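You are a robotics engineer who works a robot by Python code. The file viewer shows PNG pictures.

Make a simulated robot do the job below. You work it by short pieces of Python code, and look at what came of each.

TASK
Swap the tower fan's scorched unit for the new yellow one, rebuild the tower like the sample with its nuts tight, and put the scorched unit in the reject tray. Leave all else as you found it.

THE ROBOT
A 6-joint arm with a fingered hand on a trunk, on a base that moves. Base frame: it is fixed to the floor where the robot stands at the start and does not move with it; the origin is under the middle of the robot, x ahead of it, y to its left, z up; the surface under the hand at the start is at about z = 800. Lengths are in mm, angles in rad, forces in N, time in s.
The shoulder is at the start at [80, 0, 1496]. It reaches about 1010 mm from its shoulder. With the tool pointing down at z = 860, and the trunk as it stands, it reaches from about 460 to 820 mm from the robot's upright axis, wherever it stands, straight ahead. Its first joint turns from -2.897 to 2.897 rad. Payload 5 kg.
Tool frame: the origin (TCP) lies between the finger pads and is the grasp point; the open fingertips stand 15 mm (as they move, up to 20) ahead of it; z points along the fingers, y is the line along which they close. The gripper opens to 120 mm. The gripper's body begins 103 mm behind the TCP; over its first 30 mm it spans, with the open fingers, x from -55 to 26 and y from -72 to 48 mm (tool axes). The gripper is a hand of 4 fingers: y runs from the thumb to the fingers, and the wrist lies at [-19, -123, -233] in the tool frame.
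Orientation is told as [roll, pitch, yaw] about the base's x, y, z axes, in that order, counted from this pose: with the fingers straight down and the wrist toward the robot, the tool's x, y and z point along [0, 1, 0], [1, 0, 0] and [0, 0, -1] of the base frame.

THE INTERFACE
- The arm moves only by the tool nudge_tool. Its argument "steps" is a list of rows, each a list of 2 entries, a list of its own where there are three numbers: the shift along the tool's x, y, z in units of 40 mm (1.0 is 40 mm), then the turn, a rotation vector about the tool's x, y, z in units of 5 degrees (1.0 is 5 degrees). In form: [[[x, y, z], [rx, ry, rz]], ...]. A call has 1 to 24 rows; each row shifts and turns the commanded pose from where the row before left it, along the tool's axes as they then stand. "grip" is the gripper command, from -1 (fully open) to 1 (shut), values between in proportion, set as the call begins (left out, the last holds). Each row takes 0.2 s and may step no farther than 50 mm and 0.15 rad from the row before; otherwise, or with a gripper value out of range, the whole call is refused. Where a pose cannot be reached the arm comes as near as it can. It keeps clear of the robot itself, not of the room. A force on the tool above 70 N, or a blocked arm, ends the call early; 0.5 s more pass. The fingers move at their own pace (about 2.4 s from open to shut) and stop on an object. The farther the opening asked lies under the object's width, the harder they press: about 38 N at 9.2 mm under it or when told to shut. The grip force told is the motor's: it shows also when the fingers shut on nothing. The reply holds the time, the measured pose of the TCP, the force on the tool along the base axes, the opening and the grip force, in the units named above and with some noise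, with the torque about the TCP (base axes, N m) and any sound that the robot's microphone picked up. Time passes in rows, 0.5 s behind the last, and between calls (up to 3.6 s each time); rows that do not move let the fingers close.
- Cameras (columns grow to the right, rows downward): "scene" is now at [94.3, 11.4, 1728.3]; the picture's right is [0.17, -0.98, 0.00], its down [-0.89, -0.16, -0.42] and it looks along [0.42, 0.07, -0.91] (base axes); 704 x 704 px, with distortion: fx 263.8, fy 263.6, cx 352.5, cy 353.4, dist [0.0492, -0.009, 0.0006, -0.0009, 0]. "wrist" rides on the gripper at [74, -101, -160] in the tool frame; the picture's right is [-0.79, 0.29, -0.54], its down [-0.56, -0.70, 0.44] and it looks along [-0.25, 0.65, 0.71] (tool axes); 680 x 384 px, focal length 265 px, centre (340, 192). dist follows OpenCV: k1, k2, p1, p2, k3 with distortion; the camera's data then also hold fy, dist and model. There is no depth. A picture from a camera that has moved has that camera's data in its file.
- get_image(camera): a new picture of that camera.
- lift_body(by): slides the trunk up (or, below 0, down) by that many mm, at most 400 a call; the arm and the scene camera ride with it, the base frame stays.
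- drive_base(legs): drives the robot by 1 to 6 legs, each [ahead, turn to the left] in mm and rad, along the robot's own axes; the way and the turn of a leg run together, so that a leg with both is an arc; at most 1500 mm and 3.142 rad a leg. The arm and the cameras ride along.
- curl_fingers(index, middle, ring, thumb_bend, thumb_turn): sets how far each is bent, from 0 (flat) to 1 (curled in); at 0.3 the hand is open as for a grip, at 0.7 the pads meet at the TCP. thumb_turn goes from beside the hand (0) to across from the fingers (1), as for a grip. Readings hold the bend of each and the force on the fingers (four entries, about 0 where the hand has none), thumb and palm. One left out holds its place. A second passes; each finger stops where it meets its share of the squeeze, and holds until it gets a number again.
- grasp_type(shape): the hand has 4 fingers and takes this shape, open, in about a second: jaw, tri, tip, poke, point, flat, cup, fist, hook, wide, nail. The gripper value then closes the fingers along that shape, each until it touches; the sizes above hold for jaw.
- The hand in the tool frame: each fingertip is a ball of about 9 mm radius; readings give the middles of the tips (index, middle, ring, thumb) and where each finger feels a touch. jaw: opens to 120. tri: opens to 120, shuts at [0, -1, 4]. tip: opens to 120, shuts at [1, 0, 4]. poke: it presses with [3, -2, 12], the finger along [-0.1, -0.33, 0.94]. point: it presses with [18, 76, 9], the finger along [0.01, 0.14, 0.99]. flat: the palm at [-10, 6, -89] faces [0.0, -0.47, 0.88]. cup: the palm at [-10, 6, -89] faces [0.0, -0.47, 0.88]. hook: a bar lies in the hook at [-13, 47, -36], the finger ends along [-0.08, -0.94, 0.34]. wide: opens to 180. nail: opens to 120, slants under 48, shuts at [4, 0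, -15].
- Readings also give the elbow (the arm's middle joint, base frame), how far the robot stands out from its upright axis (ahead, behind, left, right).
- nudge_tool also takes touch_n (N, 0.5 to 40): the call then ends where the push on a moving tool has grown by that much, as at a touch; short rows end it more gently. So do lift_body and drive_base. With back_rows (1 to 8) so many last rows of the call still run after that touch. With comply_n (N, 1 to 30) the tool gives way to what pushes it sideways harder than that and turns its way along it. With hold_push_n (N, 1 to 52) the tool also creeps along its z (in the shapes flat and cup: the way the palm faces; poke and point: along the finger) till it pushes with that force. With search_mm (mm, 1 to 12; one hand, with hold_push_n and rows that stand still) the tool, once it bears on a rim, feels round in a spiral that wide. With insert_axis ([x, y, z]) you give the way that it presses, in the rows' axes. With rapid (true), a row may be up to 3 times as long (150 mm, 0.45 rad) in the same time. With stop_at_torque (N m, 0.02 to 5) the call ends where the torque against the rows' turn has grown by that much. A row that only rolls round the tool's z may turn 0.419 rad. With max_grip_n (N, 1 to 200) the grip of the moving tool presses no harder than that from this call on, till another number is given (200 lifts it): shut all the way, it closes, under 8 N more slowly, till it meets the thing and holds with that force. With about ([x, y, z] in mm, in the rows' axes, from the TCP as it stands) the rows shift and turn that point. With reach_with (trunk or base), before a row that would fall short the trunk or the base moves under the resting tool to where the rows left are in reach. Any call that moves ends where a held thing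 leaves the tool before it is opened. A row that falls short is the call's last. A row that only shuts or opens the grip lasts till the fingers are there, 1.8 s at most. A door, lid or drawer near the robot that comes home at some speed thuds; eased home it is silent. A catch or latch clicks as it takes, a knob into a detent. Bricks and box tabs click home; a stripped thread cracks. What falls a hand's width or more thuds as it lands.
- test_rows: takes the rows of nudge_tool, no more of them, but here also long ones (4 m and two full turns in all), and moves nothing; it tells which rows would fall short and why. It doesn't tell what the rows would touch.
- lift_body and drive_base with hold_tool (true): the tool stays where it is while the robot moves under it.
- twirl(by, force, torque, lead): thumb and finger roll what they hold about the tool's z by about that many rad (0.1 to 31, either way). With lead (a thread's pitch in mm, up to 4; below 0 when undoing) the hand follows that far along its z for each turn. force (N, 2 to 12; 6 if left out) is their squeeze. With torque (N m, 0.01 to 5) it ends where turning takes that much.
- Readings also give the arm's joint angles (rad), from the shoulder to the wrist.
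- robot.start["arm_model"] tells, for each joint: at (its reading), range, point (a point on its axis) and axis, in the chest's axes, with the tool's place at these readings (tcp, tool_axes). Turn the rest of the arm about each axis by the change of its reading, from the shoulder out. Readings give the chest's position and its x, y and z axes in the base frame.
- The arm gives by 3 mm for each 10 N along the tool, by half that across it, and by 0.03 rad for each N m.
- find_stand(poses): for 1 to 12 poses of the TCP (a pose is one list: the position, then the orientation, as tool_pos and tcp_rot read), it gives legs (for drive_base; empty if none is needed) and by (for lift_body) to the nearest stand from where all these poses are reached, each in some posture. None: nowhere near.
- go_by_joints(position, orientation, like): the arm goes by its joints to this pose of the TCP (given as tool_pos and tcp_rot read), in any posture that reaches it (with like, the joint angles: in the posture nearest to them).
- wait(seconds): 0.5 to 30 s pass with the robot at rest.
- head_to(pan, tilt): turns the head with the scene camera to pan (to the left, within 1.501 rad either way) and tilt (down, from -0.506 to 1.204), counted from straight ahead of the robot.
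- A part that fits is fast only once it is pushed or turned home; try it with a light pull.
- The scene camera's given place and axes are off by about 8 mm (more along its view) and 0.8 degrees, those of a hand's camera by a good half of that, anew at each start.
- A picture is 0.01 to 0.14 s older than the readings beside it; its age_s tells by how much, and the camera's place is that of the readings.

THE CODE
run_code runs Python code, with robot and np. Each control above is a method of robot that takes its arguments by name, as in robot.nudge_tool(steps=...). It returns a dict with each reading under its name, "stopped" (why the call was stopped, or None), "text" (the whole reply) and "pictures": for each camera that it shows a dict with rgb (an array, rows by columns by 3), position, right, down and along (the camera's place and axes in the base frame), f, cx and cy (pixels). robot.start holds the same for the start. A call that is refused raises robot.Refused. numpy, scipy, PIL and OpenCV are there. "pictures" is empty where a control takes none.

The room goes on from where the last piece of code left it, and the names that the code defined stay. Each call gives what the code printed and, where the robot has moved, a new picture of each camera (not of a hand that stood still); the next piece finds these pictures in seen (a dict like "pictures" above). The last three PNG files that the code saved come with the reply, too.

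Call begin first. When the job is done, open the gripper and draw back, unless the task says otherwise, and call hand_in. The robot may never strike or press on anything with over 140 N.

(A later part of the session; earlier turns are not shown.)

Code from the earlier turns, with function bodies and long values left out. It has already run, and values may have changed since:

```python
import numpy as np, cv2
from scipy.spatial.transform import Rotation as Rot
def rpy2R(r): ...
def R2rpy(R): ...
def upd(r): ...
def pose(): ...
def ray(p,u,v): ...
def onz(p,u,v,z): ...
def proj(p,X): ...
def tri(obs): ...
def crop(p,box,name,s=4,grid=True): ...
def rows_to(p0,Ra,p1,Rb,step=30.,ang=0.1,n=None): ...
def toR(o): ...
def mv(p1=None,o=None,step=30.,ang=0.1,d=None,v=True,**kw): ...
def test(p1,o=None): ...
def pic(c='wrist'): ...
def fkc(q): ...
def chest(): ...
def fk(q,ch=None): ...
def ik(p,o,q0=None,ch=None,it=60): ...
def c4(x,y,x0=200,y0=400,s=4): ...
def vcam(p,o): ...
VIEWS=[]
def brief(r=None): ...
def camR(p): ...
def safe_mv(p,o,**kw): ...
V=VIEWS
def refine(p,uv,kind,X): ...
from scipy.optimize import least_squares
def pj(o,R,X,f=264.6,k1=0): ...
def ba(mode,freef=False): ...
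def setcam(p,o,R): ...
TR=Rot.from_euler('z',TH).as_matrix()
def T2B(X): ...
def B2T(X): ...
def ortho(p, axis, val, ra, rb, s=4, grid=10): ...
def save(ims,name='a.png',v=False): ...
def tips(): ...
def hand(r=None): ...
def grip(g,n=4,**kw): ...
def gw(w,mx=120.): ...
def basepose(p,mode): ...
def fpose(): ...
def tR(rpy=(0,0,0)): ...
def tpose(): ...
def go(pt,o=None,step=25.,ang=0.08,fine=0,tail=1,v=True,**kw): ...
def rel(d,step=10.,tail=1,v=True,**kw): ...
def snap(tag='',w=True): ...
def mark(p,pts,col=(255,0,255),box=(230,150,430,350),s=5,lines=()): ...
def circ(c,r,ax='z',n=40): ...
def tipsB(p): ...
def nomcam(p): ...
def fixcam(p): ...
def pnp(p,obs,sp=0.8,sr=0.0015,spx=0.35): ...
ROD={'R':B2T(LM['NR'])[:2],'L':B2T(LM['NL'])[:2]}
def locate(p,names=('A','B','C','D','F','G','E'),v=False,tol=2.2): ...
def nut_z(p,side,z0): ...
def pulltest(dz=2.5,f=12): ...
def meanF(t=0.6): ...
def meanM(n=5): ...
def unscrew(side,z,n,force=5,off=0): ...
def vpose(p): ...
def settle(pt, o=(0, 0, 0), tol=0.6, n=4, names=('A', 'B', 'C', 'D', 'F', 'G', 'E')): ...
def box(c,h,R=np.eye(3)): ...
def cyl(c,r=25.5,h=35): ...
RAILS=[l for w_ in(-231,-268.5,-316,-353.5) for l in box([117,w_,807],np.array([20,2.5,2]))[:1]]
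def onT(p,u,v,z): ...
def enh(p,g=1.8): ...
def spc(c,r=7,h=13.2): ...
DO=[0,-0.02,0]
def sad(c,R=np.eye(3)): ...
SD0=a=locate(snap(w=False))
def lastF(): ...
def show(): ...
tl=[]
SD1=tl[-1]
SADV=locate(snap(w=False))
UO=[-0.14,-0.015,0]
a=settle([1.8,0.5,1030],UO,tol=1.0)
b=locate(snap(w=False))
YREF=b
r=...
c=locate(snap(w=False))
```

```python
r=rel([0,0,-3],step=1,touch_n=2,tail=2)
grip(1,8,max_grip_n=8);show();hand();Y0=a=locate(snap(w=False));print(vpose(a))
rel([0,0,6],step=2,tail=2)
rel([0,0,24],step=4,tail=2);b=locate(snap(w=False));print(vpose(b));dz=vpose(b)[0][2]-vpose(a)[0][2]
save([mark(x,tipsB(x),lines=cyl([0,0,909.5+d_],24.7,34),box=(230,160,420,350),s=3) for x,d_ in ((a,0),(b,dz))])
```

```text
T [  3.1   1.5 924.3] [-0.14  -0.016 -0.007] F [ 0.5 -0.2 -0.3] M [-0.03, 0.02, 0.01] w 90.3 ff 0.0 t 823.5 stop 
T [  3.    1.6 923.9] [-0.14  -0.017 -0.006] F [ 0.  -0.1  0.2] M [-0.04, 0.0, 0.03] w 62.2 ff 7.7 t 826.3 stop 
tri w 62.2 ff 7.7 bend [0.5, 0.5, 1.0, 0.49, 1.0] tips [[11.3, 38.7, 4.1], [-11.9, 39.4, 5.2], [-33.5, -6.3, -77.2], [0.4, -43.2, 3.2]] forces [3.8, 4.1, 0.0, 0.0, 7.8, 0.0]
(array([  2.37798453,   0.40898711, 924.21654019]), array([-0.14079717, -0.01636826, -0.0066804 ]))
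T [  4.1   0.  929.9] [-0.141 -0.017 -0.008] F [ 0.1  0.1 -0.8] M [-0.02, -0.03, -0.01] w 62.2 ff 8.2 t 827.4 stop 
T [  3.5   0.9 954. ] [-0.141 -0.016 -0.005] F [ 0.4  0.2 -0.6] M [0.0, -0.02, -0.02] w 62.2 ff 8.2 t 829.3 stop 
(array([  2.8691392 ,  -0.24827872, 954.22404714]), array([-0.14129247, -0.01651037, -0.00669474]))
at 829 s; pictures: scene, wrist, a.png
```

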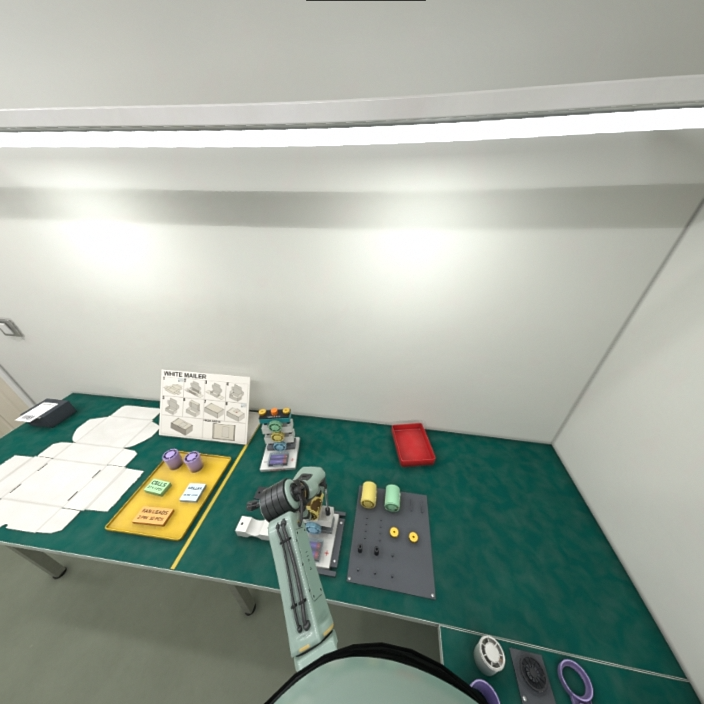

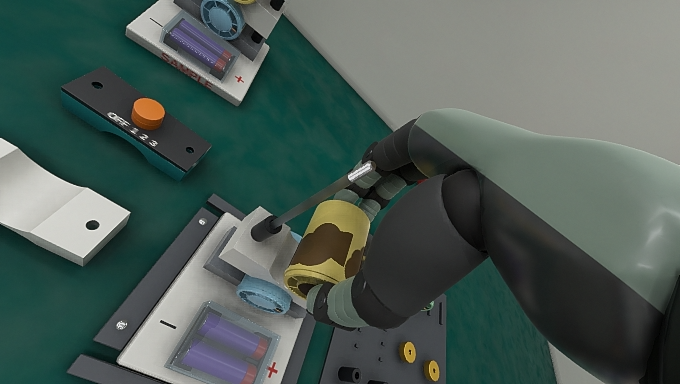

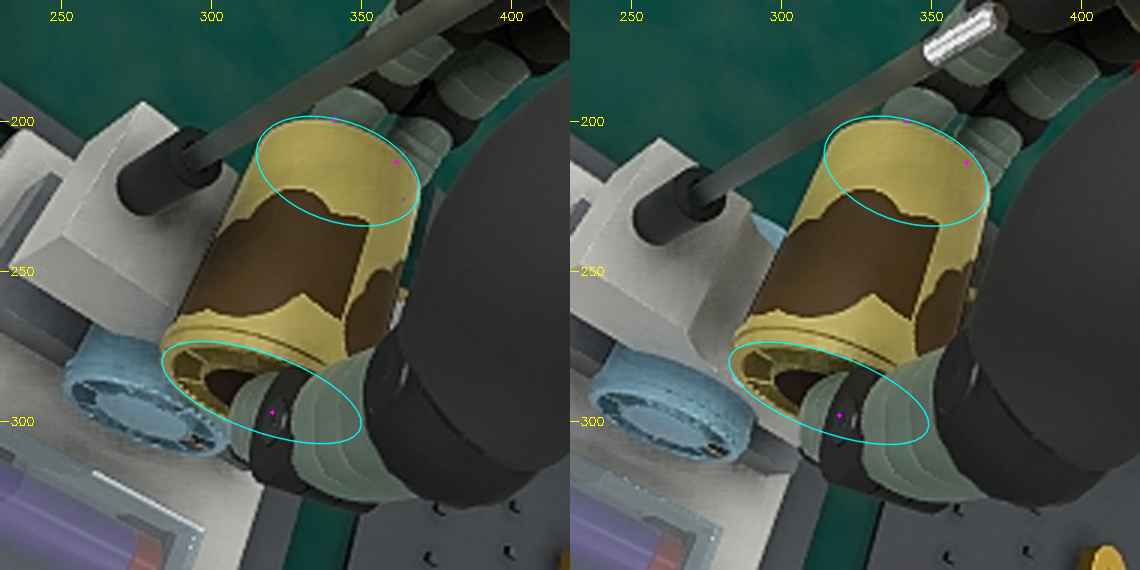

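```python
rel([0,0,50],step=6,touch_n=4);rel([0,0,85],step=12)
go([119,-335.2,1088],UO,step=22)
go([119,-335.2,900],UO,step=22,fine=1)
a=snap(w=False);print(vpose(a))
go([119,-335.2,856],UO,step=12,fine=1,touch_n=4)
r=rel([0,0,-16],step=1,touch_n=2,tail=0);print(meanF())
b=snap(w=False);SCP=vpose(b)[0];print(SCP)
save([mark(x,[],lines=RAILS+cyl([117,-335,831],24.7,34),box=(230,160,420,350),s=3) for x in (a,b)])
```

```text
T [   4.1    0.2 1004.1] [-0.14  -0.017 -0.008] F [-0.5 -0.6 -0.7] M [0.0, 0.0, 0.0] w 62.3 ff 8.2 t 831.8 stop 
T [   4.2    0.1 1090.3] [-0.141 -0.011 -0.008] F [-0.  -0.1 -0.2] M [-0.02, 0.03, -0.03] w 62.1 ff 8.0 t 833.8 stop 
T [ 120.7 -336.3 1087.2] [-0.142 -0.025  0.005] F [-0.4  0.6  0. ] M [-0.02, -0.02, 0.0] w 62.1 ff 7.9 t 837.8 stop 
T [ 118.2 -334.6  899. ] [-0.138 -0.013 -0.004] F [ 0.8 -0.3 -0.7] M [0.01, -0.02, 0.0] w 61.9 ff 8.2 t 840.5 stop 
(array([ 117.51084772, -335.17401961,  899.35625459]), array([-0.13911281, -0.01285348, -0.00340906]))
T [ 118.4 -334.3  855.3] [-0.138 -0.011 -0.003] F [-1.1  0.5 -0.7] M [0.04, 0.01, 0.03] w 61.7 ff 8.4 t 843.3 stop 
T [ 120.3 -334.9  847.4] [-0.138 -0.012 -0.004] F [ 0.5 -0.   0.7] M [0.03, 0.04, 0.0] w 62.3 ff 7.9 t 846.1 stop stopped in row 11: the force on the tool changed b
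[0.28665743 0.31784826 0.35      ]
[ 119.48989241 -335.19646612  847.5916831 ]
at 847 s; pictures: scene, wrist, a.png
```

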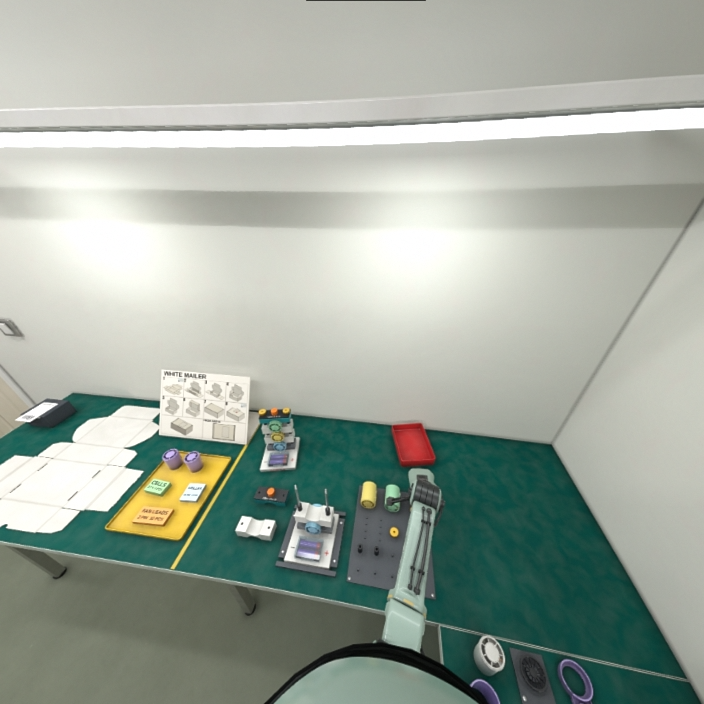

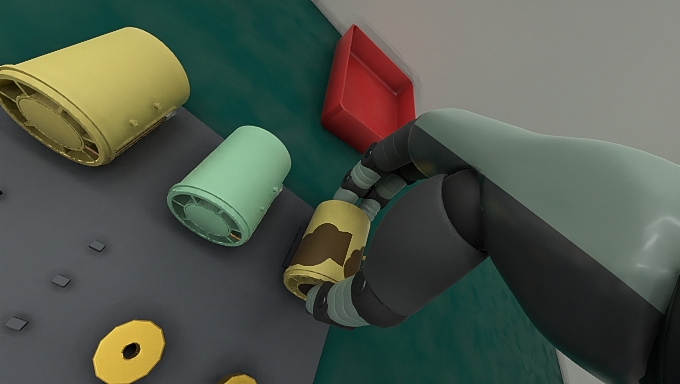

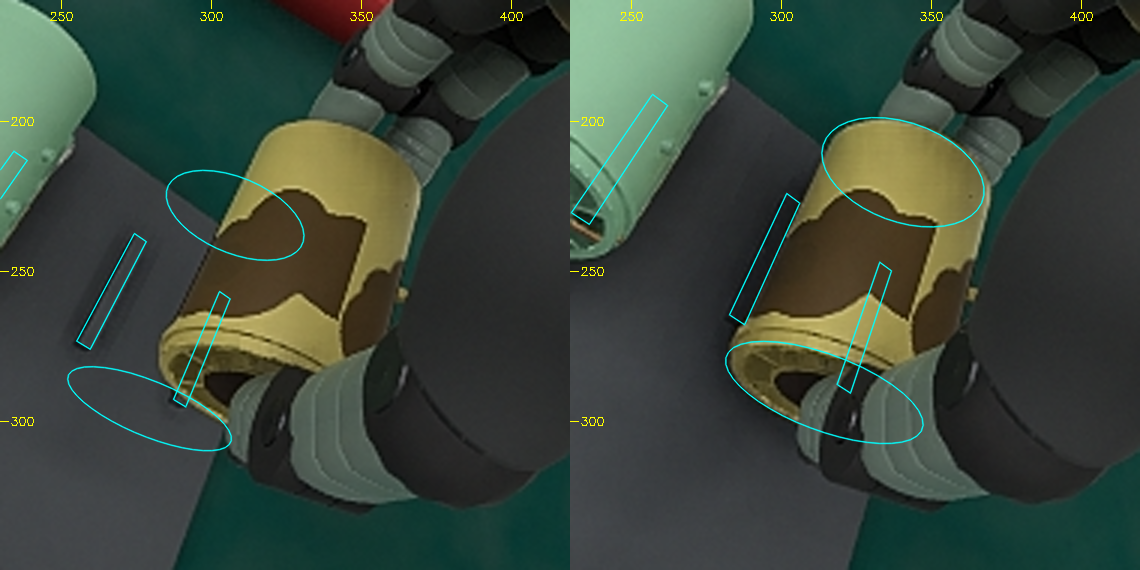

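```python
grip(gw(92),5);rel([0,0,70],step=10)
go([60,-260,905],[0,-0.25,0.2],step=25,v=False);a=locate(snap(),v=True)
go([50,-200,905],[0,-0.3,0.0],step=25,v=False);b=locate(snap(),v=True)
save([ortho(x,'u',83.5,(130,290),(800,865),s=6) for x in (a,b)],'a.png',v=True)
save([ortho(YREF,'u',-34,(-40,40),(875,945),s=6),ortho(V[2],'u',-34,(-40,40),(875,945),s=6)],'b.png')
```

```text
T [ 119.2 -336.6  917. ] [-0.139 -0.016 -0.004] F [ 0.4  0.1 -0.1] M [0.03, -0.03, -0.04] w 94.7 ff 0.0 t 850.6 stop 
locate ['B'] [0. 0. 0.] [0. 0. 0.] [[-1.8, -0.1]]
locate ['B'] [0. 0. 0.] [0. 0. 0.] [[-0.6, 1.2]]
at 854 s; pictures: scene, wrist, a.png, b.png
```

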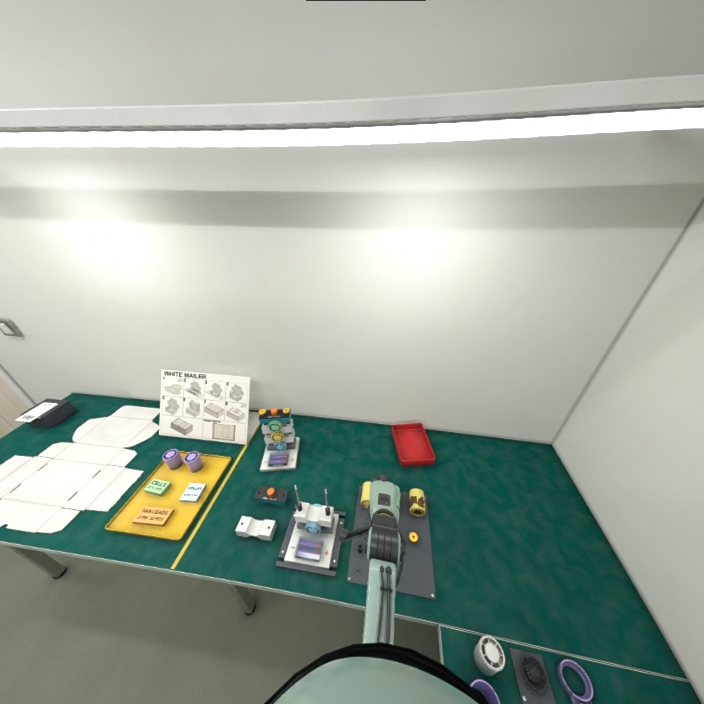

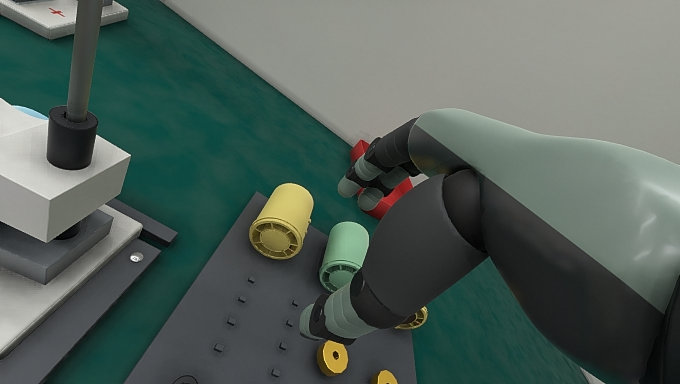

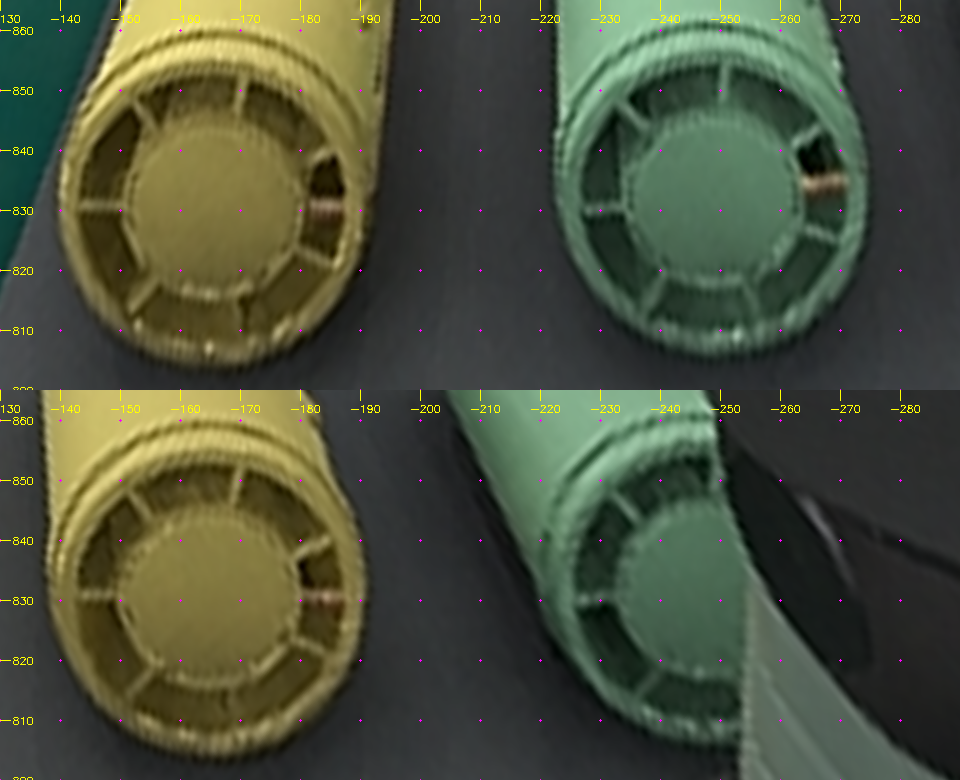

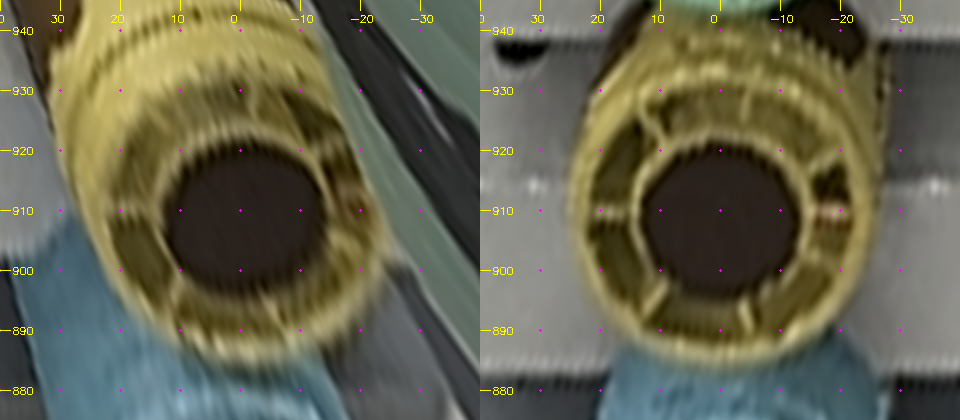

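```python
go([120,-165,905],UO,step=20,fine=1)
go([120.3,-164.6,845.5],UO,step=6,touch_n=3,fine=2)
a=snap(w=False);print(vpose(a))
grip(1,8,max_grip_n=8);show();b=snap(w=False);print(vpose(b))
rel([0,0,8],step=2,tail=2);rel([0,0,30],step=6);c=snap(w=False)
save([mark(x,tipsB(x),lines=cyl(vpose(x)[0]+[-2.3,-.4,-14.7],24.7,34),box=(260,170,400,330),s=3) for x in (a,b,c)])
```

```text
T [ 119.4 -165.   904.6] [-0.142 -0.017  0.003] F [-0.6 -0.8  0.8] M [-0.03, 0.0, 0.04] w 94.7 ff 0.2 t 856.6 stop 
T [ 120.8 -165.2  845.9] [-0.144 -0.016  0.003] F [-0.3  0.   0.4] M [0.0, 0.0, -0.04] w 94.7 ff 0.1 t 860.5 stop 
(array([ 120.18331351, -165.38250768,  846.30088183]), array([-0.14354609, -0.01581137,  0.00367058]))
T [ 120.8 -165.1  845.9] [-0.142 -0.016  0.002] F [0.1 0.1 0. ] M [0.02, 0.0, -0.03] w 61.5 ff 7.7 t 863.6 stop 
(array([ 120.13660827, -165.37502253,  846.13336602]), array([-0.14286777, -0.01584877,  0.00280605]))
T [ 120.1 -164.2  854.5] [-0.143 -0.016  0.003] F [-0.1  0.3 -0.4] M [0.01, 0.0, 0.0] w 61.5 ff 8.0 t 864.9 stop 
T [ 119.6 -164.1  884.1] [-0.142 -0.017  0.004] F [-0.8 -0.4 -0.4] M [-0.02, -0.02, 0.04] w 61.5 ff 7.9 t 866.3 stop
at 866 s; pictures: scene, wrist, a.png
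```

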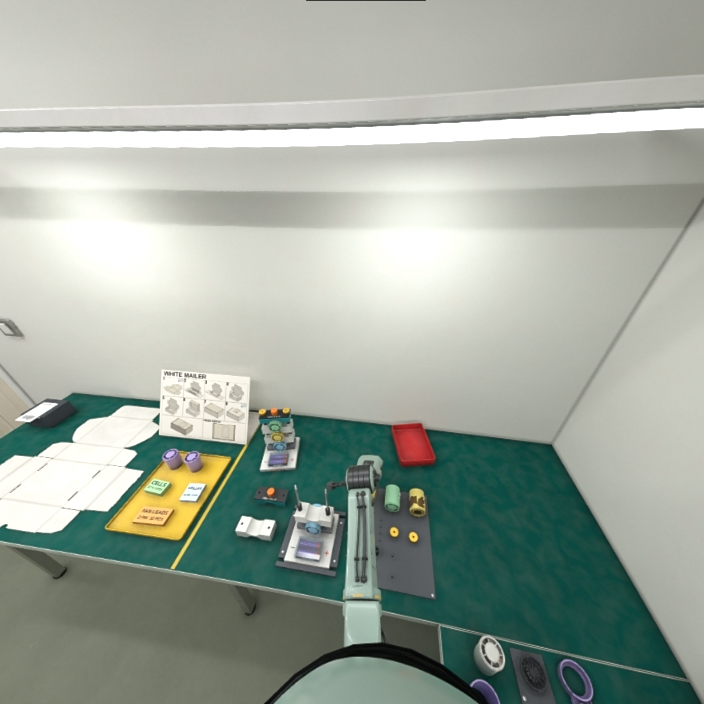

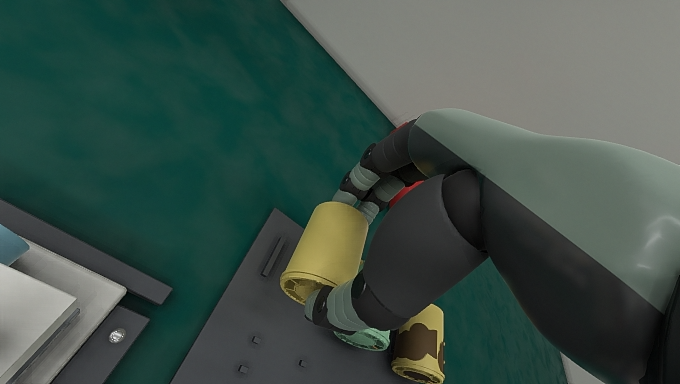

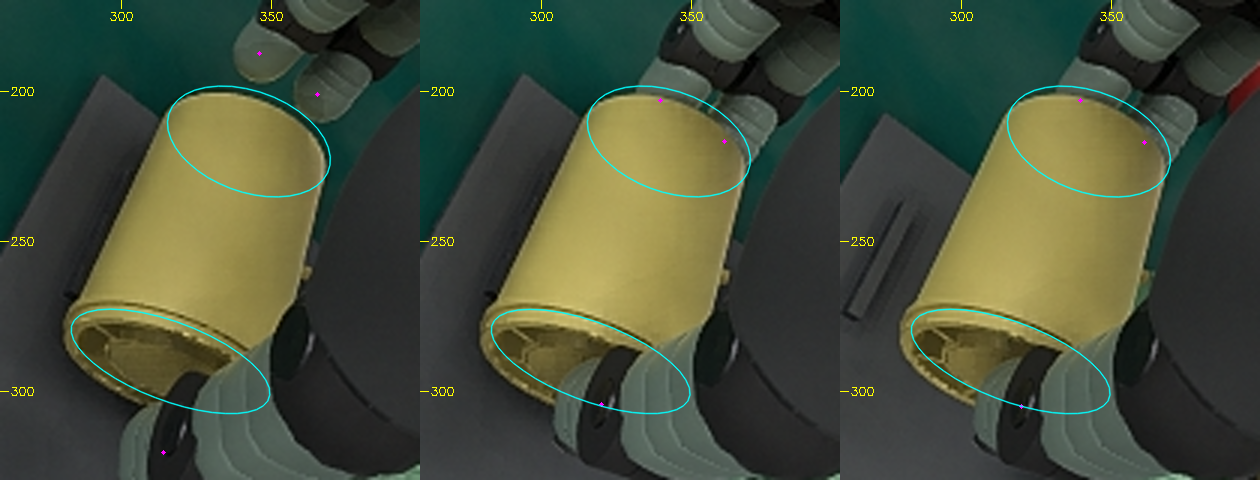

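```python
go([119,-165,1092],UO,step=22)
go([3.5,0,1092],UO,step=20)
a=settle([3.2,-0.2,1040],UO,tol=1.0,n=2)
go([4,0.3,975],UO,step=5,touch_n=2.5)
r=rel([0,0,-40],step=2.5,touch_n=2,tail=1)
b=settle([3.2,-0.2,934],UO,tol=0.7,n=3)
dz=vpose(b)[0][2]-925.2
save([mark(x,[],lines=cyl([0,0,909.5+d_],24.7,34),box=(260,170,400,330),s=4) for x,d_ in ((Y0,0),(b,dz))])
```

```text
T [ 119.9 -166.2 1092.4] [-0.141 -0.017  0.002] F [-0.2 -0.1 -0.2] M [0.01, 0.01, 0.01] w 61.5 ff 7.9 t 868.8 stop 
T [   4.8    1.8 1093.6] [-0.136 -0.006 -0.007] F [ 0.2 -0.2 -0.1] M [0.0, -0.02, 0.04] w 61.5 ff 8.1 t 871.5 stop 
settled 2 [   2.9    0.6 1042.4] [-0.144 -0.014  0.004]
T [  5.3  -0.  974.9] [-0.14  -0.012 -0.002] F [ 0.4 -0.2 -0.4] M [-0.02, 0.01, -0.01] w 61.5 ff 7.7 t 877.9 stop 
T [  5.9  -1.8 933.5] [-0.14  -0.011 -0.002] F [-0.1  0.3  0. ] M [0.0, 0.03, -0.01] w 61.5 ff 7.8 t 881.5 stop 
settled 3 [  3.   -0.1 934.4] [-0.14  -0.012 -0.002]
at 883 s; pictures: scene, wrist, a.png
```

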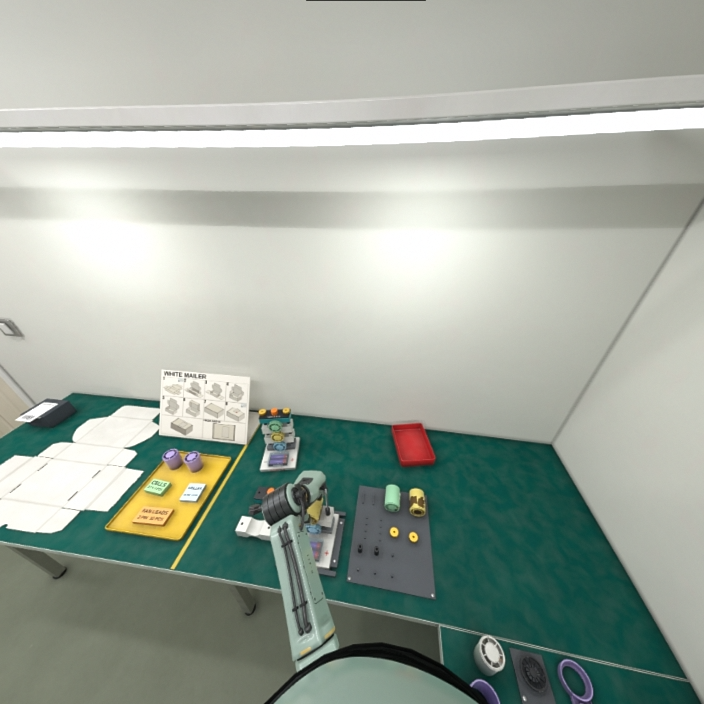

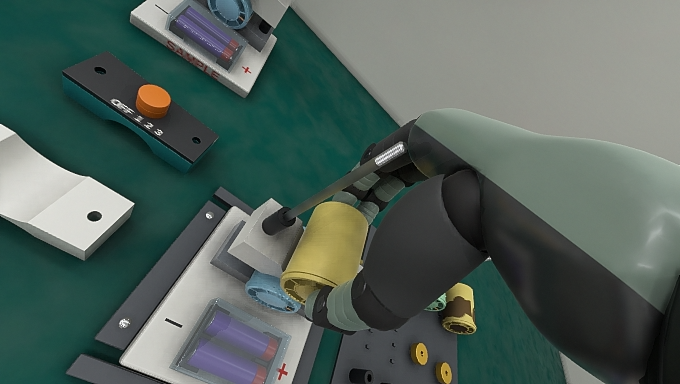

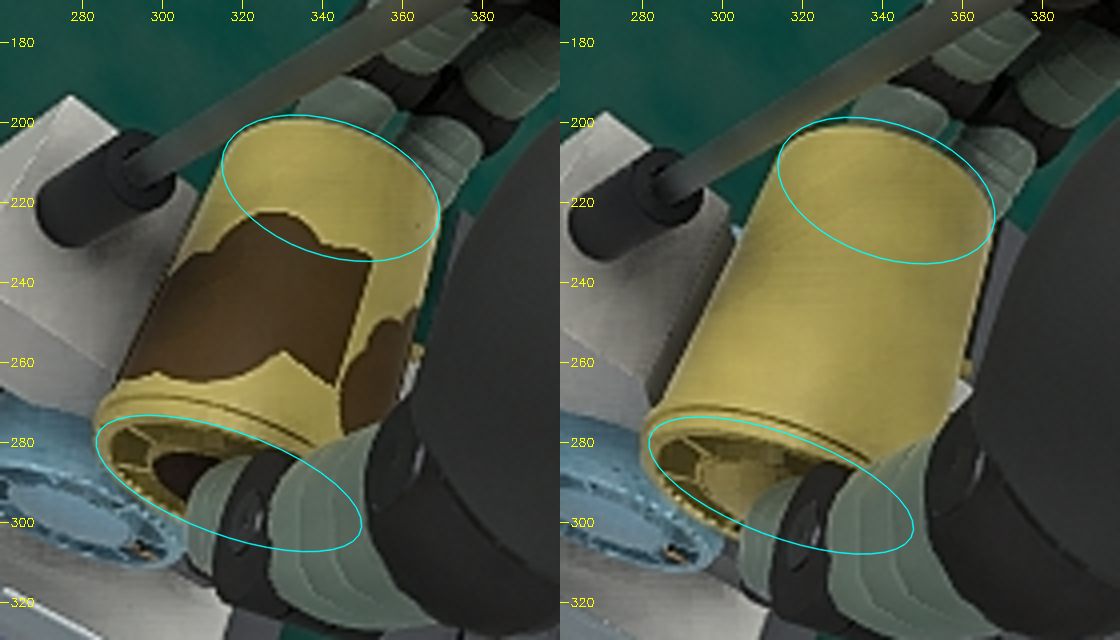

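```python
rel([1.0,0,-2],step=1,v=False)
r=rel([0,0,-11],step=0.8,touch_n=2,tail=0);print(meanF())
a=locate(snap(w=False));print(vpose(a))
if vpose(a)[0][2]<928.5:
    grip(gw(90),5);b=locate(snap(w=False));show()
    rel([0,0,50],step=5,touch_n=3);c=locate(snap(w=False))
    save([mark(x,[],lines=cyl([0,0,909.5],24.7,34),box=(245,185,385,325),s=3) for x in (a,b,c)],'a.png')
    save([mark(x,[],lines=cyl([0,0,909.5],24.7,34),box=(240,205,340,320),s=5) for x in (YREF,c)],'b.png')
```

```text
T [  5.8   1.  923.3] [-0.14  -0.014 -0.001] F [ 1.2 -0.8  0.2] M [0.0, -0.03, 0.0] w 61.5 ff 7.8 t 887.4 stop stopped in row 14: the force on the tool changed b
[ 0.05973208 -0.74728313  1.08      ]
(array([  4.54934754,   0.17767415, 922.96721724]), array([-0.14006048, -0.01321803,  0.00000657]))
T [  5.7   1.3 922.8] [-0.14  -0.013 -0.001] F [-0.1 -0.1  0.2] M [0.01, 0.02, -0.02] w 90.0 ff 0.1 t 890.1 stop 
T [  6.2   0.6 974.1] [-0.14  -0.012 -0.002] F [ 0.  -1.2 -0.6] M [-0.02, -0.02, 0.04] w 90.0 ff 0.2 t 892.9 stop
at 893 s; pictures: scene, wrist, a.png, b.png
```

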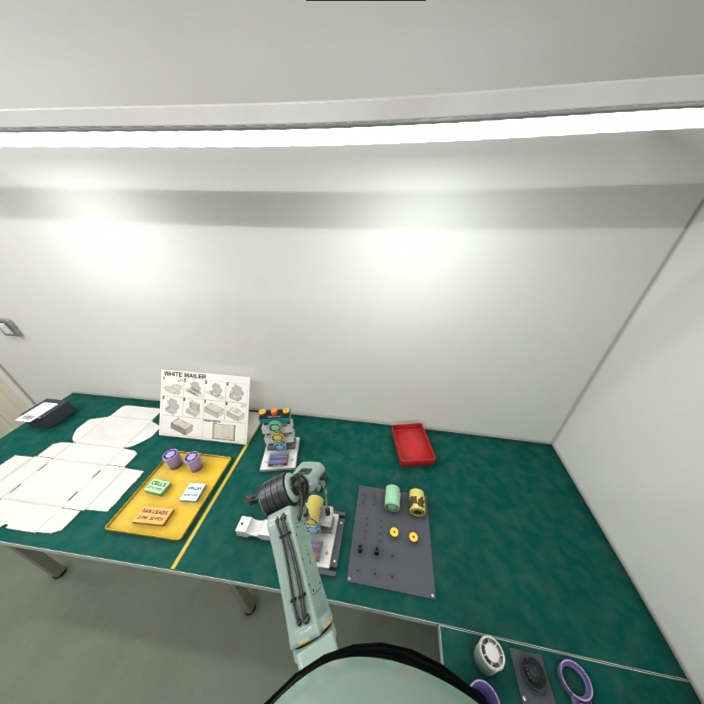

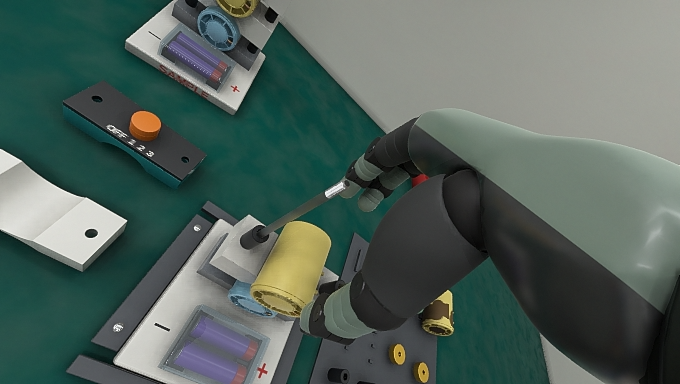

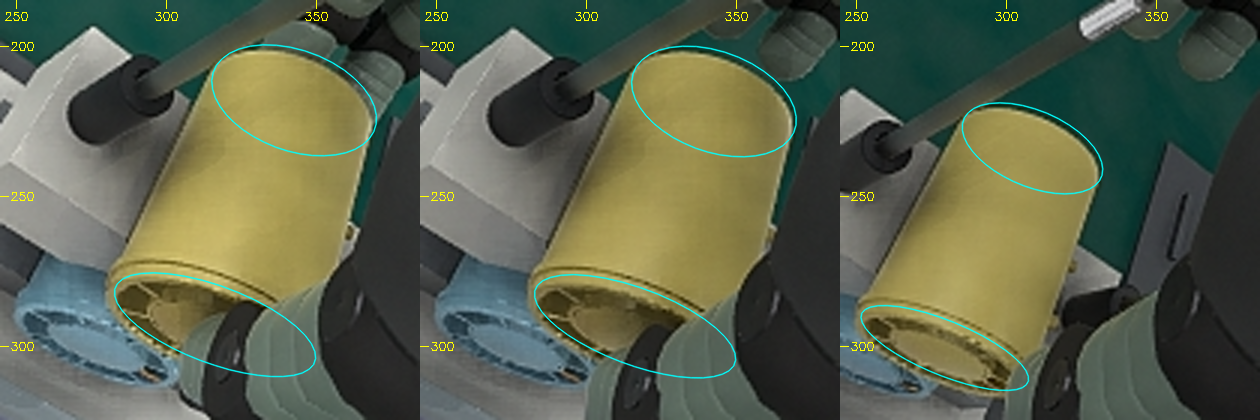

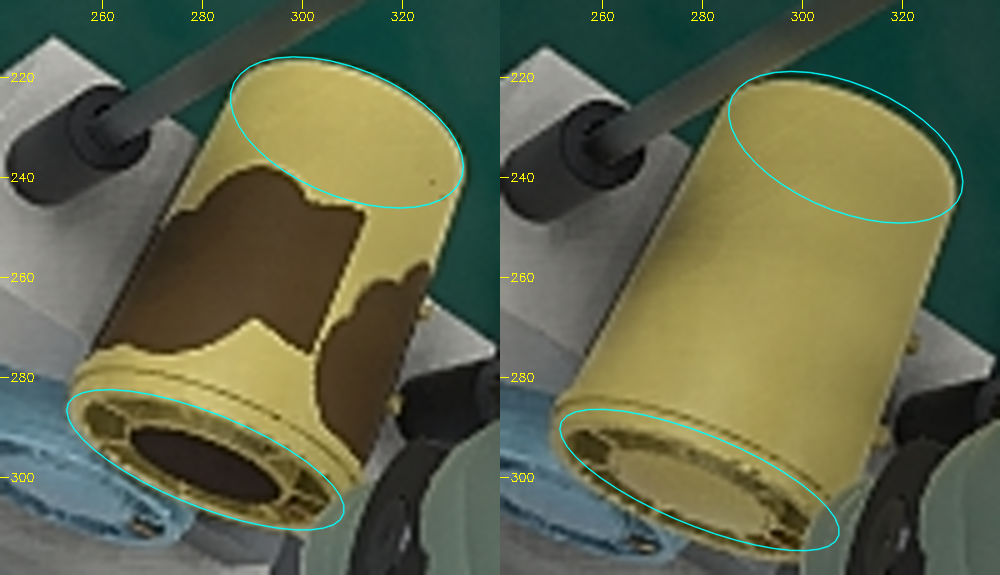

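```python
from scipy.ndimage import map_coordinates
def prof(p,zc,us=np.arange(-50,45,.1),r=24.5,ang=(60,140),wc=0):
    t=np.radians(np.linspace(*ang,30));g=p['rgb'].astype(float).mean(2);out=[]
    for u in us:
        X=T2B(np.c_[np.full(30,u),wc-r*np.cos(t),zc+r*np.sin(t)]);uv=pj(p['position'],camR(p),X)
        out.append(map_coordinates(g,[uv[:,1],uv[:,0]],order=3,prefilter=False).mean())
    return us,np.array(out)
def rimline(p,zc,u0=-29.5,**k):
    us,g=prof(p,zc,np.arange(u0-6,u0+6,.1),**k);s=g[15:-15]-(g[:-30]+g[30:])/2
    s2=np.where((g[15:-15]<g[:-30])&(g[15:-15]<g[30:]),s,0);return round(us[15+np.argmin(s2)],1),round(s2.min(),1)
print('old',rimline(YREF,909.5),rimline(Y0,909.5,ang=(90,150)),'new',rimline(c,909.5),rimline(b,909.5,ang=(90,150)))
print('green orig',[rimline(locate(VIEWS[i]),968.5) for i in (12,13,14,19)])
```

```text
old (np.float64(-30.5), np.float64(-30.6)) (np.float64(-30.8), np.float64(-40.4)) new (np.float64(-32.7), np.float64(-24.4)) (np.float64(-32.6), np.float64(-40.9))
green orig [(np.float64(-31.2), np.float64(-9.5)), (np.float64(-31.3), np.float64(-11.0)), (np.float64(-31.3), np.float64(-9.4)), (np.float64(-30.8), np.float64(-8.3))]
at 893 s; pictures: none, as the robot has not moved
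```

```python
go([2.5,0.8,950],UO,step=5,touch_n=2.5,v=False)
go([2.5,0.8,924],UO,step=2.5,touch_n=2.5)
grip(1,8,max_grip_n=6);show();hand()
for k in range(4):
    a=locate(snap(w=False));u_,q_=rimline(a,909.5,ang=(90,150));print(vpose(a)[0].round(1),u_,q_)
    if abs(u_+30.8)<0.5: break
    rel([np.clip(-30.8-u_,-2,2)*0.9,0,0],step=1,tail=2)
grip(gw(90),5);b=locate(snap(w=False));print(rimline(b,909.5,ang=(90,150)))
rel([0,0,50],step=5,touch_n=3);c=locate(snap(w=False));print(rimline(c,909.5))
save([mark(x,[],lines=cyl([0,0,909.5],24.7,34),box=(240,205,340,320),s=5) for x in (YREF,c)],'b.png')
```

```text
T [  2.5   0.6 924.1] [-0.139 -0.014 -0.001] F [-0.4  0.1  0.8] M [0.01, -0.01, 0.01] w 90.0 ff 0.0 t 896.9 stop 
T [  2.5   0.6 924.1] [-0.139 -0.014 -0.001] F [-0.1  0.1  0. ] M [0.0, -0.03, 0.01] w 62.0 ff 6.2 t 899.6 stop 
tri w 62.0 ff 6.2 bend [0.5, 0.5, 1.0, 0.49, 1.0] tips [[11.5, 39.4, 5.0], [-10.7, 39.3, 5.2], [-32.5, -5.9, -78.2], [0.5, -43.5, 2.6]] forces [2.9, 2.9, 0.0, 0.0, 5.9, 0.1]
[  1.4  -0.4 923.6] -31.7 -47.6
T [  3.3  -0.2 924. ] [-0.14  -0.012 -0.003] F [ 0.  -0.3 -0.3] M [0.0, 0.01, 0.01] w 62.0 ff 5.6 t 900.3 stop 
[  2.2  -0.3 924.2] -30.6 -45.3
(np.float64(-31.0), np.float64(-37.8))
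T [  4.3  -0.  974.6] [-0.141 -0.014 -0.001] F [ 0.1 -0.8 -0.3] M [-0.02, 0.06, 0.0] w 88.1 ff 0.0 t 904.9 stop 
(np.float64(-30.9), np.float64(-25.6))
at 905 s; pictures: scene, wrist, b.png
```

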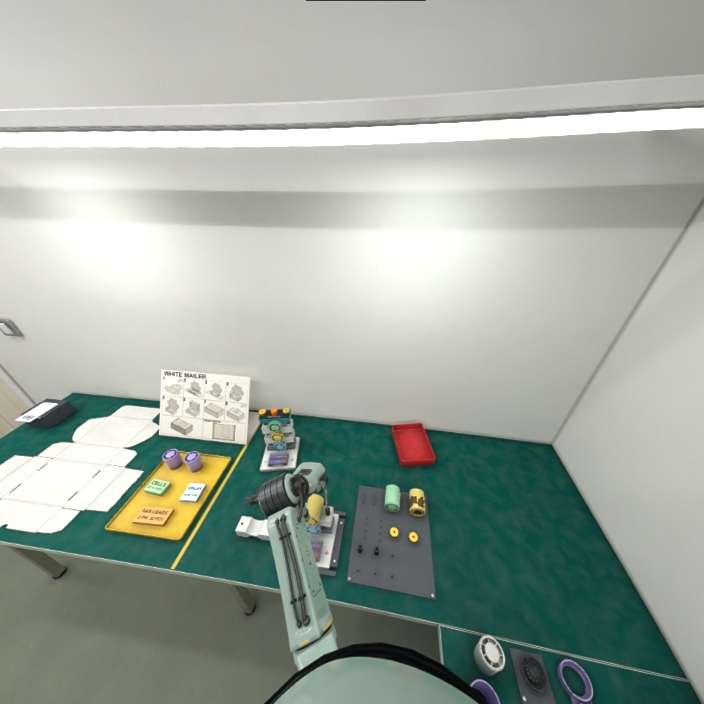

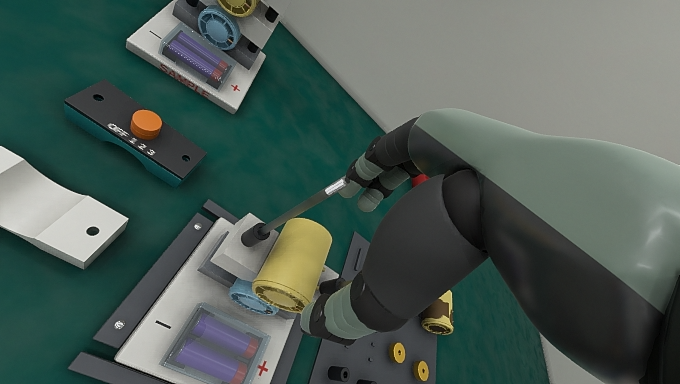

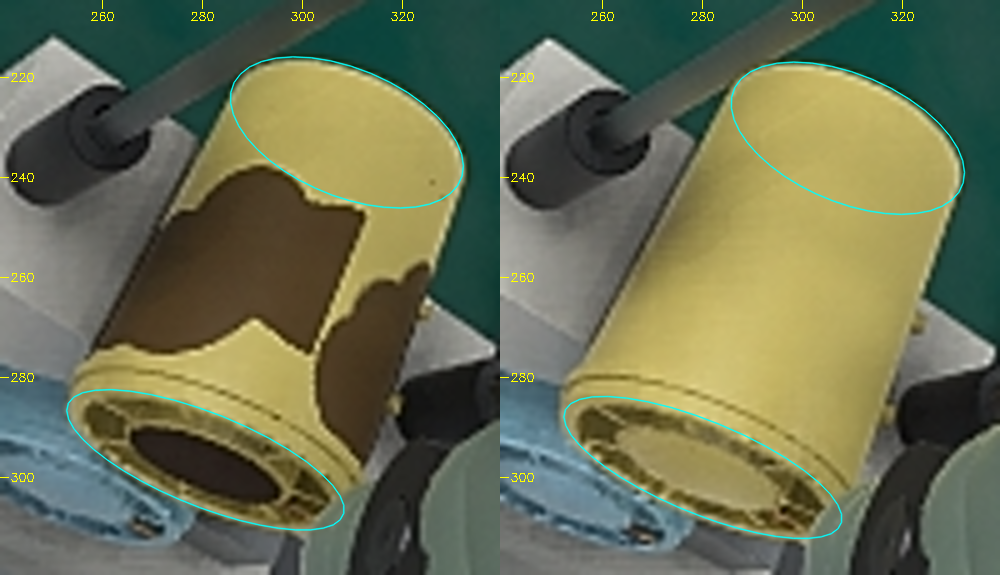

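```python
def edge_meas(im,uv,tan,L=3.0):
    n=np.c_[-tan[:,1],tan[:,0]];n/=np.linalg.norm(n,axis=1,keepdims=True);s=np.arange(-L-1,L+1.01,.25)
    P=uv[:,None]+s[None,:,None]*n[:,None]
    v=np.stack([map_coordinates(im[...,c],[P[...,1],P[...,0]],order=1) for c in range(3)],-1)
    g=np.linalg.norm(v[:,4:]-v[:,:-4],axis=2);sg=s[2:-2]
    gw_=g*np.exp(-(sg/(1.3*L))**2);k=np.clip(np.argmax(gw_,1),2,g.shape[1]-3);i=np.arange(len(k))
    W=np.stack([g[i,k+j] for j in range(-2,3)],1);W=W-W.min(1,keepdims=True)+1e-6
    off=sg[k]+(W*np.arange(-2,3)).sum(1)/W.sum(1)*.25
    return uv+off[:,None]*n,n,g[i,k]
def seg(a,b,n=8): return np.linspace(a,b,n+2)[1:-1],np.tile(np.subtract(b,a)/np.linalg.norm(np.subtract(b,a)),(n,1))
def arc(c,r,a0,a1,n,ax='z'):
    t=np.radians(np.linspace(a0,a1,n));z=0*t
    if ax=='z': return c+r*np.c_[np.cos(t),np.sin(t),z],np.c_[-np.sin(t),np.cos(t),z]
    return c+r*np.c_[z,np.cos(t),np.sin(t)],np.c_[z,-np.sin(t),np.cos(t)]
def model(parts): return np.vstack([p[0] for p in parts]),np.vstack([p[1] for p in parts])
def fit(p,M,c0,piv,R0_=np.eye(3),sp=(1.5,1.5,0.7),sr=(0.08,0.03,0.03),Ls=(5,3,2,1.5),gmin=10):
    X,D=M;im=cv2.GaussianBlur(p['rgb'].astype(np.float32),(0,0),0.6);x=np.zeros(6);piv=np.array(piv,float)
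    def w(x,X): return T2B(((X-piv)@(Rot.from_rotvec(x[3:]).as_matrix()@R0_).T)+R0_@piv+c0+x[:3])
    pr=lambda x,X:pj(p['position'],camR(p),w(x,X))
    for L in Ls:
        uv=pr(x,X);q,n,g=edge_meas(im,uv,pr(x,X+.1*D)-uv,L);ok=g>gmin
        s=least_squares(lambda x:np.r_[((pr(x,X[ok])-q[ok])*n[ok]).sum(1)/.5,x[:3]/sp,x[3:]/sr],x,loss='cauchy',f_scale=1.2);x=s.x
    res=((pr(x,X[ok])-q[ok])*n[ok]).sum(1)
    R=Rot.from_rotvec(x[3:]).as_matrix()@R0_;c=B2T(w(x,np.zeros((1,3))))[0]
    return dict(c=c,R=R,rv=Rot.from_matrix(R).as_rotvec(),rms=np.median(np.abs(res)),n=ok.sum(),q=q[ok],x=x)
def sadmodel(a=22,b=58,h=17,cw=21.5,cz=29.5,cr=25):
    return model([seg([a,b,h],[a,cw,h]),seg([a,b,h],[-a,b,h]),seg([-a,b,h],[-a,cw,h]),seg([a,cw,h],[-a,cw,h]),seg([-a,b,-h],[-a,cw,-h]),seg([-a,b,-h],[-a,b,h],5),
      seg([a,-cw,h],[a,-42,h],4),arc([a,0,cz],cr,220,320,10,'u'),arc([-a,0,cz],cr,240,320,8,'u'),arc([0,46,h],3.6,0,330,12)])
SM=sadmodel()
def drawfit(p,F,lines,box,s=4):
    c=mark(p,[],lines=lines,box=box,s=s)
    for u,v in (F['q']-box[:2]+.5)*s-.5: cv2.circle(c,(int(round(u)),int(round(v))),2,(255,0,0),-1)
    return c
def holes(F,h=17): return [(F['c']+F['R']@[0,w_,-h]).round(2) for w_ in (46,-46)]
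tl=[]
for x in (SD0,SD1,SADV):
    locate(x);F=fit(x,SM,vpose(x)[0]+[-1.8,31.8,-7.5],[0,-31,4]);print(F['c'].round(1),F['rv'].round(3),F['rms'].round(2),F['n'],holes(F),(F['c']-vpose(x)[0]).round(1))
    tl.append(drawfit(x,F,sad(F['c'],F['R']),np.array([200,140,380,290]),2.3))
save(tl)
# rods: silhouettes in many pictures
rows={'R':[],'L':[]}
for x in VIEWS[62:]:
    locate(x);im=cv2.GaussianBlur(x['rgb'].astype(np.float32),(0,0),0.6)
    for sd in 'RL':
        zs=np.linspace(1013,1025,7);Xc=np.c_[np.tile([-.2,ROD[sd][1]],(7,1)),zs];o=B2T(x['position']);d=Xc[3]-o;n=np.array([-d[1],d[0],0]);n/=np.linalg.norm(n)
        uv0=pj(x['position'],camR(x),T2B(Xc))
        if d@(x['along']@TR)<30 or uv0[:,0].max()>340 or uv0.min()<5 or uv0[:,1].max()>378 or np.linalg.norm(d[:2])<60: continue
        offs=[]
        for sg in(1,-1):
            X=Xc+sg*2.5*n;uv=pj(x['position'],camR(x),T2B(X));q,nn,g=edge_meas(im,uv,pj(x['position'],camR(x),T2B(X+[0,0,.1]))-uv,1.5)
            sc=((pj(x['position'],camR(x),T2B(X+n))-uv)*nn).sum(1);offs.append((np.median(((q-uv)*nn).sum(1)/sc),np.median(g)))
        if min(offs[0][1],offs[1][1])>20: rows[sd].append([n[0],n[1],(offs[0][0]+offs[1][0])/2,offs[0][0]-offs[1][0]])
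for sd in 'RL':
    A=np.array(rows[sd]);s=least_squares(lambda x:A[:,:2]@x-A[:,2],[0,0],loss='cauchy',f_scale=.25);print(sd,len(A),(s.x+[-.2,ROD[sd][1]]).round(2),np.median(np.abs(s.fun)).round(2),np.median(A[:,3]).round(2))
```

```text
[  0.2   0.6 936.9] [ 0.022 -0.012 -0.013] 0.34 75 [array([  0.96,  46.99, 920.91]), array([ -0.18, -44.98, 918.86])] [ -1.5  31.9 -10.2]
[  -0.8    0.1 1059.6] [-0.04  -0.008 -0.029] 0.32 75 [array([   0.69,   45.4 , 1040.76]), array([  -1.97,  -46.49, 1044.4 ])] [-2.6 31.  -9. ]
[-38.9 190.1 818.1] [-0.009 -0.007 -0.014] 0.34 77 [array([-38.13, 235.89, 800.67]), array([-39.43, 143.9 , 801.49])] [-2.5 31.4 -7.9]
R 15 [ -0.18 -46.56] 0.09 -0.2
L 46 [-0.8  45.97] 0.1 -0.34
at 905 s; pictures: a.png
```

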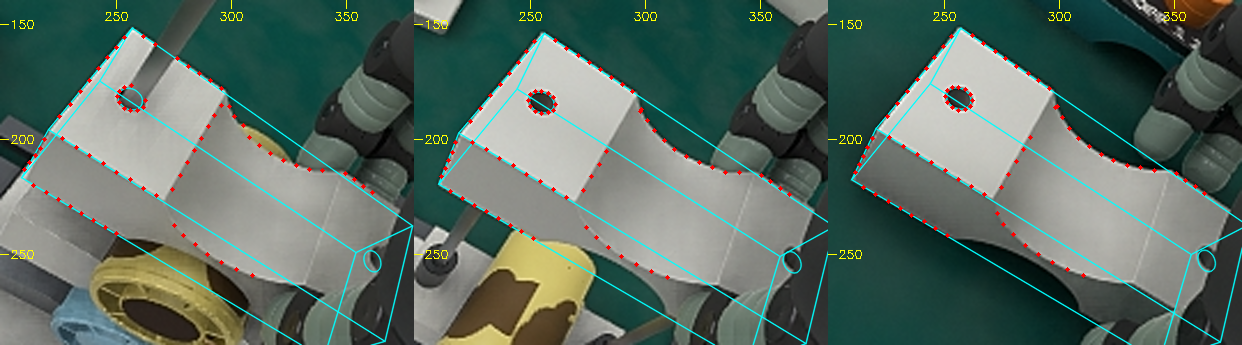

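```python
ROD={'R':np.array([-0.3,-46.3]),'L':np.array([-0.7,45.9])}
rel([0,0,110],step=12,v=False)
go([-36,160,1085],DO,step=25,v=False);grip(gw(62),3,max_grip_n=200)
go([-35.5,160,870],DO,step=25,fine=1)
go([-35.5,160,827],DO,step=5,touch_n=3,fine=1)
a=locate(snap(w=False),v=True);print(vpose(a))
grip(1,8,max_grip_n=11);show();hand();b=locate(snap(w=False),v=True);print(vpose(b))
tl=[]
for x in (SADV,a,b):
    F=fit(x,SM,np.array([-38.9,190.1,818.3]),[0,-31,4],sp=(2,2,.3),sr=(1e-4,1e-4,.05));print(F['c'].round(2),F['rv'].round(3),F['rms'].round(2),F['n'],(F['c']-vpose(x)[0]).round(1))
    F2=fit(x,SM,F['c'],[0,-31,4],F['R']);print('   free',F2['c'].round(2),F2['rv'].round(3),F2['rms'].round(2))
    tl.append(drawfit(x,F,sad(F['c'],F['R']),np.array([200,140,380,290]),2.3))
save(tl)
```

```text
T [-35.2 160.8 870.1] [-0.001 -0.017 -0.002] F [ 0.7 -0.4  0.4] M [-0.01, 0.04, 0.02] w 61.0 ff 0.0 t 913.8 stop 
T [-34.5 161.4 849.3] [-0.001 -0.017 -0.002] F [-0.3 -0.6  0.9] M [0.0, -0.04, 0.01] w 61.2 ff 0.0 t 915.6 stop stopped in row 6: the force on the tool changed by
Traceback (most recent call last):
  File "code80", line 6, in <module>
    go([-35.5,160,827],DO,step=5,touch_n=3,fine=1)
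    ~~^^^^^^^^^^^^^^^^^^^^^^^^^^^^^^^^^^^^^^^^^^^^
  File "code25", line 27, in go
    show(); raise RuntimeError('stopped')
            ^^^^^^^^^^^^^^^^^^^^^^^^^^^^^
RuntimeError: stopped
at 916 s; pictures: scene, wrist
```

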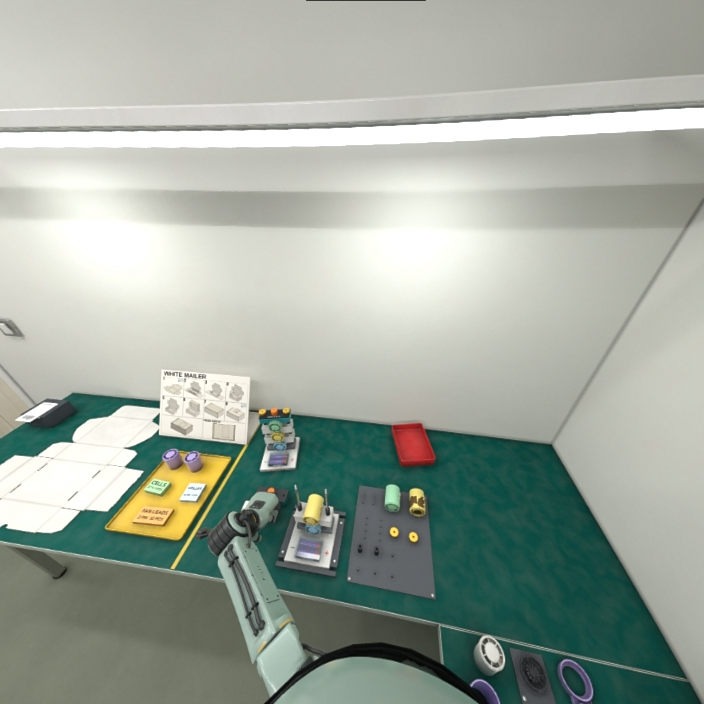

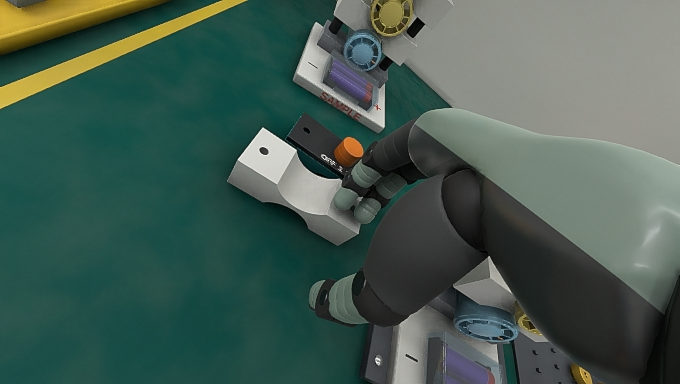

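```python
a=locate(snap(w=False),v=True);print(vpose(a))
rel([0,0,40],step=8);b=locate(snap(w=False),v=True)
i0=[i for i,x in enumerate(VIEWS) if x is SADV][0]
sel=[VIEWS[i0],VIEWS[i0+1],VIEWS[i0+2],YREF,VIEWS[-3],a,b]
tl=[ortho(x,'z',835.5,(-270,-100),(-90,110),s=1.7,grid=20) for x in sel];tl.append(0*tl[0])
save([np.hstack(tl[:4]),np.hstack(tl[4:])],v=True)
```

```text
locate [] [0. 0. 0.] [0. 0. 0.] []
(array([-34.68797131, 160.91691923, 848.94739951]), array([-0.00121896, -0.01711592, -0.00191327]))
T [-35.2 162.  889.5] [ 0.001 -0.017 -0.002] F [ 0.5  0.5 -0.7] M [0.03, 0.02, -0.02] w 61.2 ff 0.0 t 917.1 stop 
locate [] [0. 0. 0.] [0. 0. 0.] []
at 917 s; pictures: scene, wrist, a.png
```

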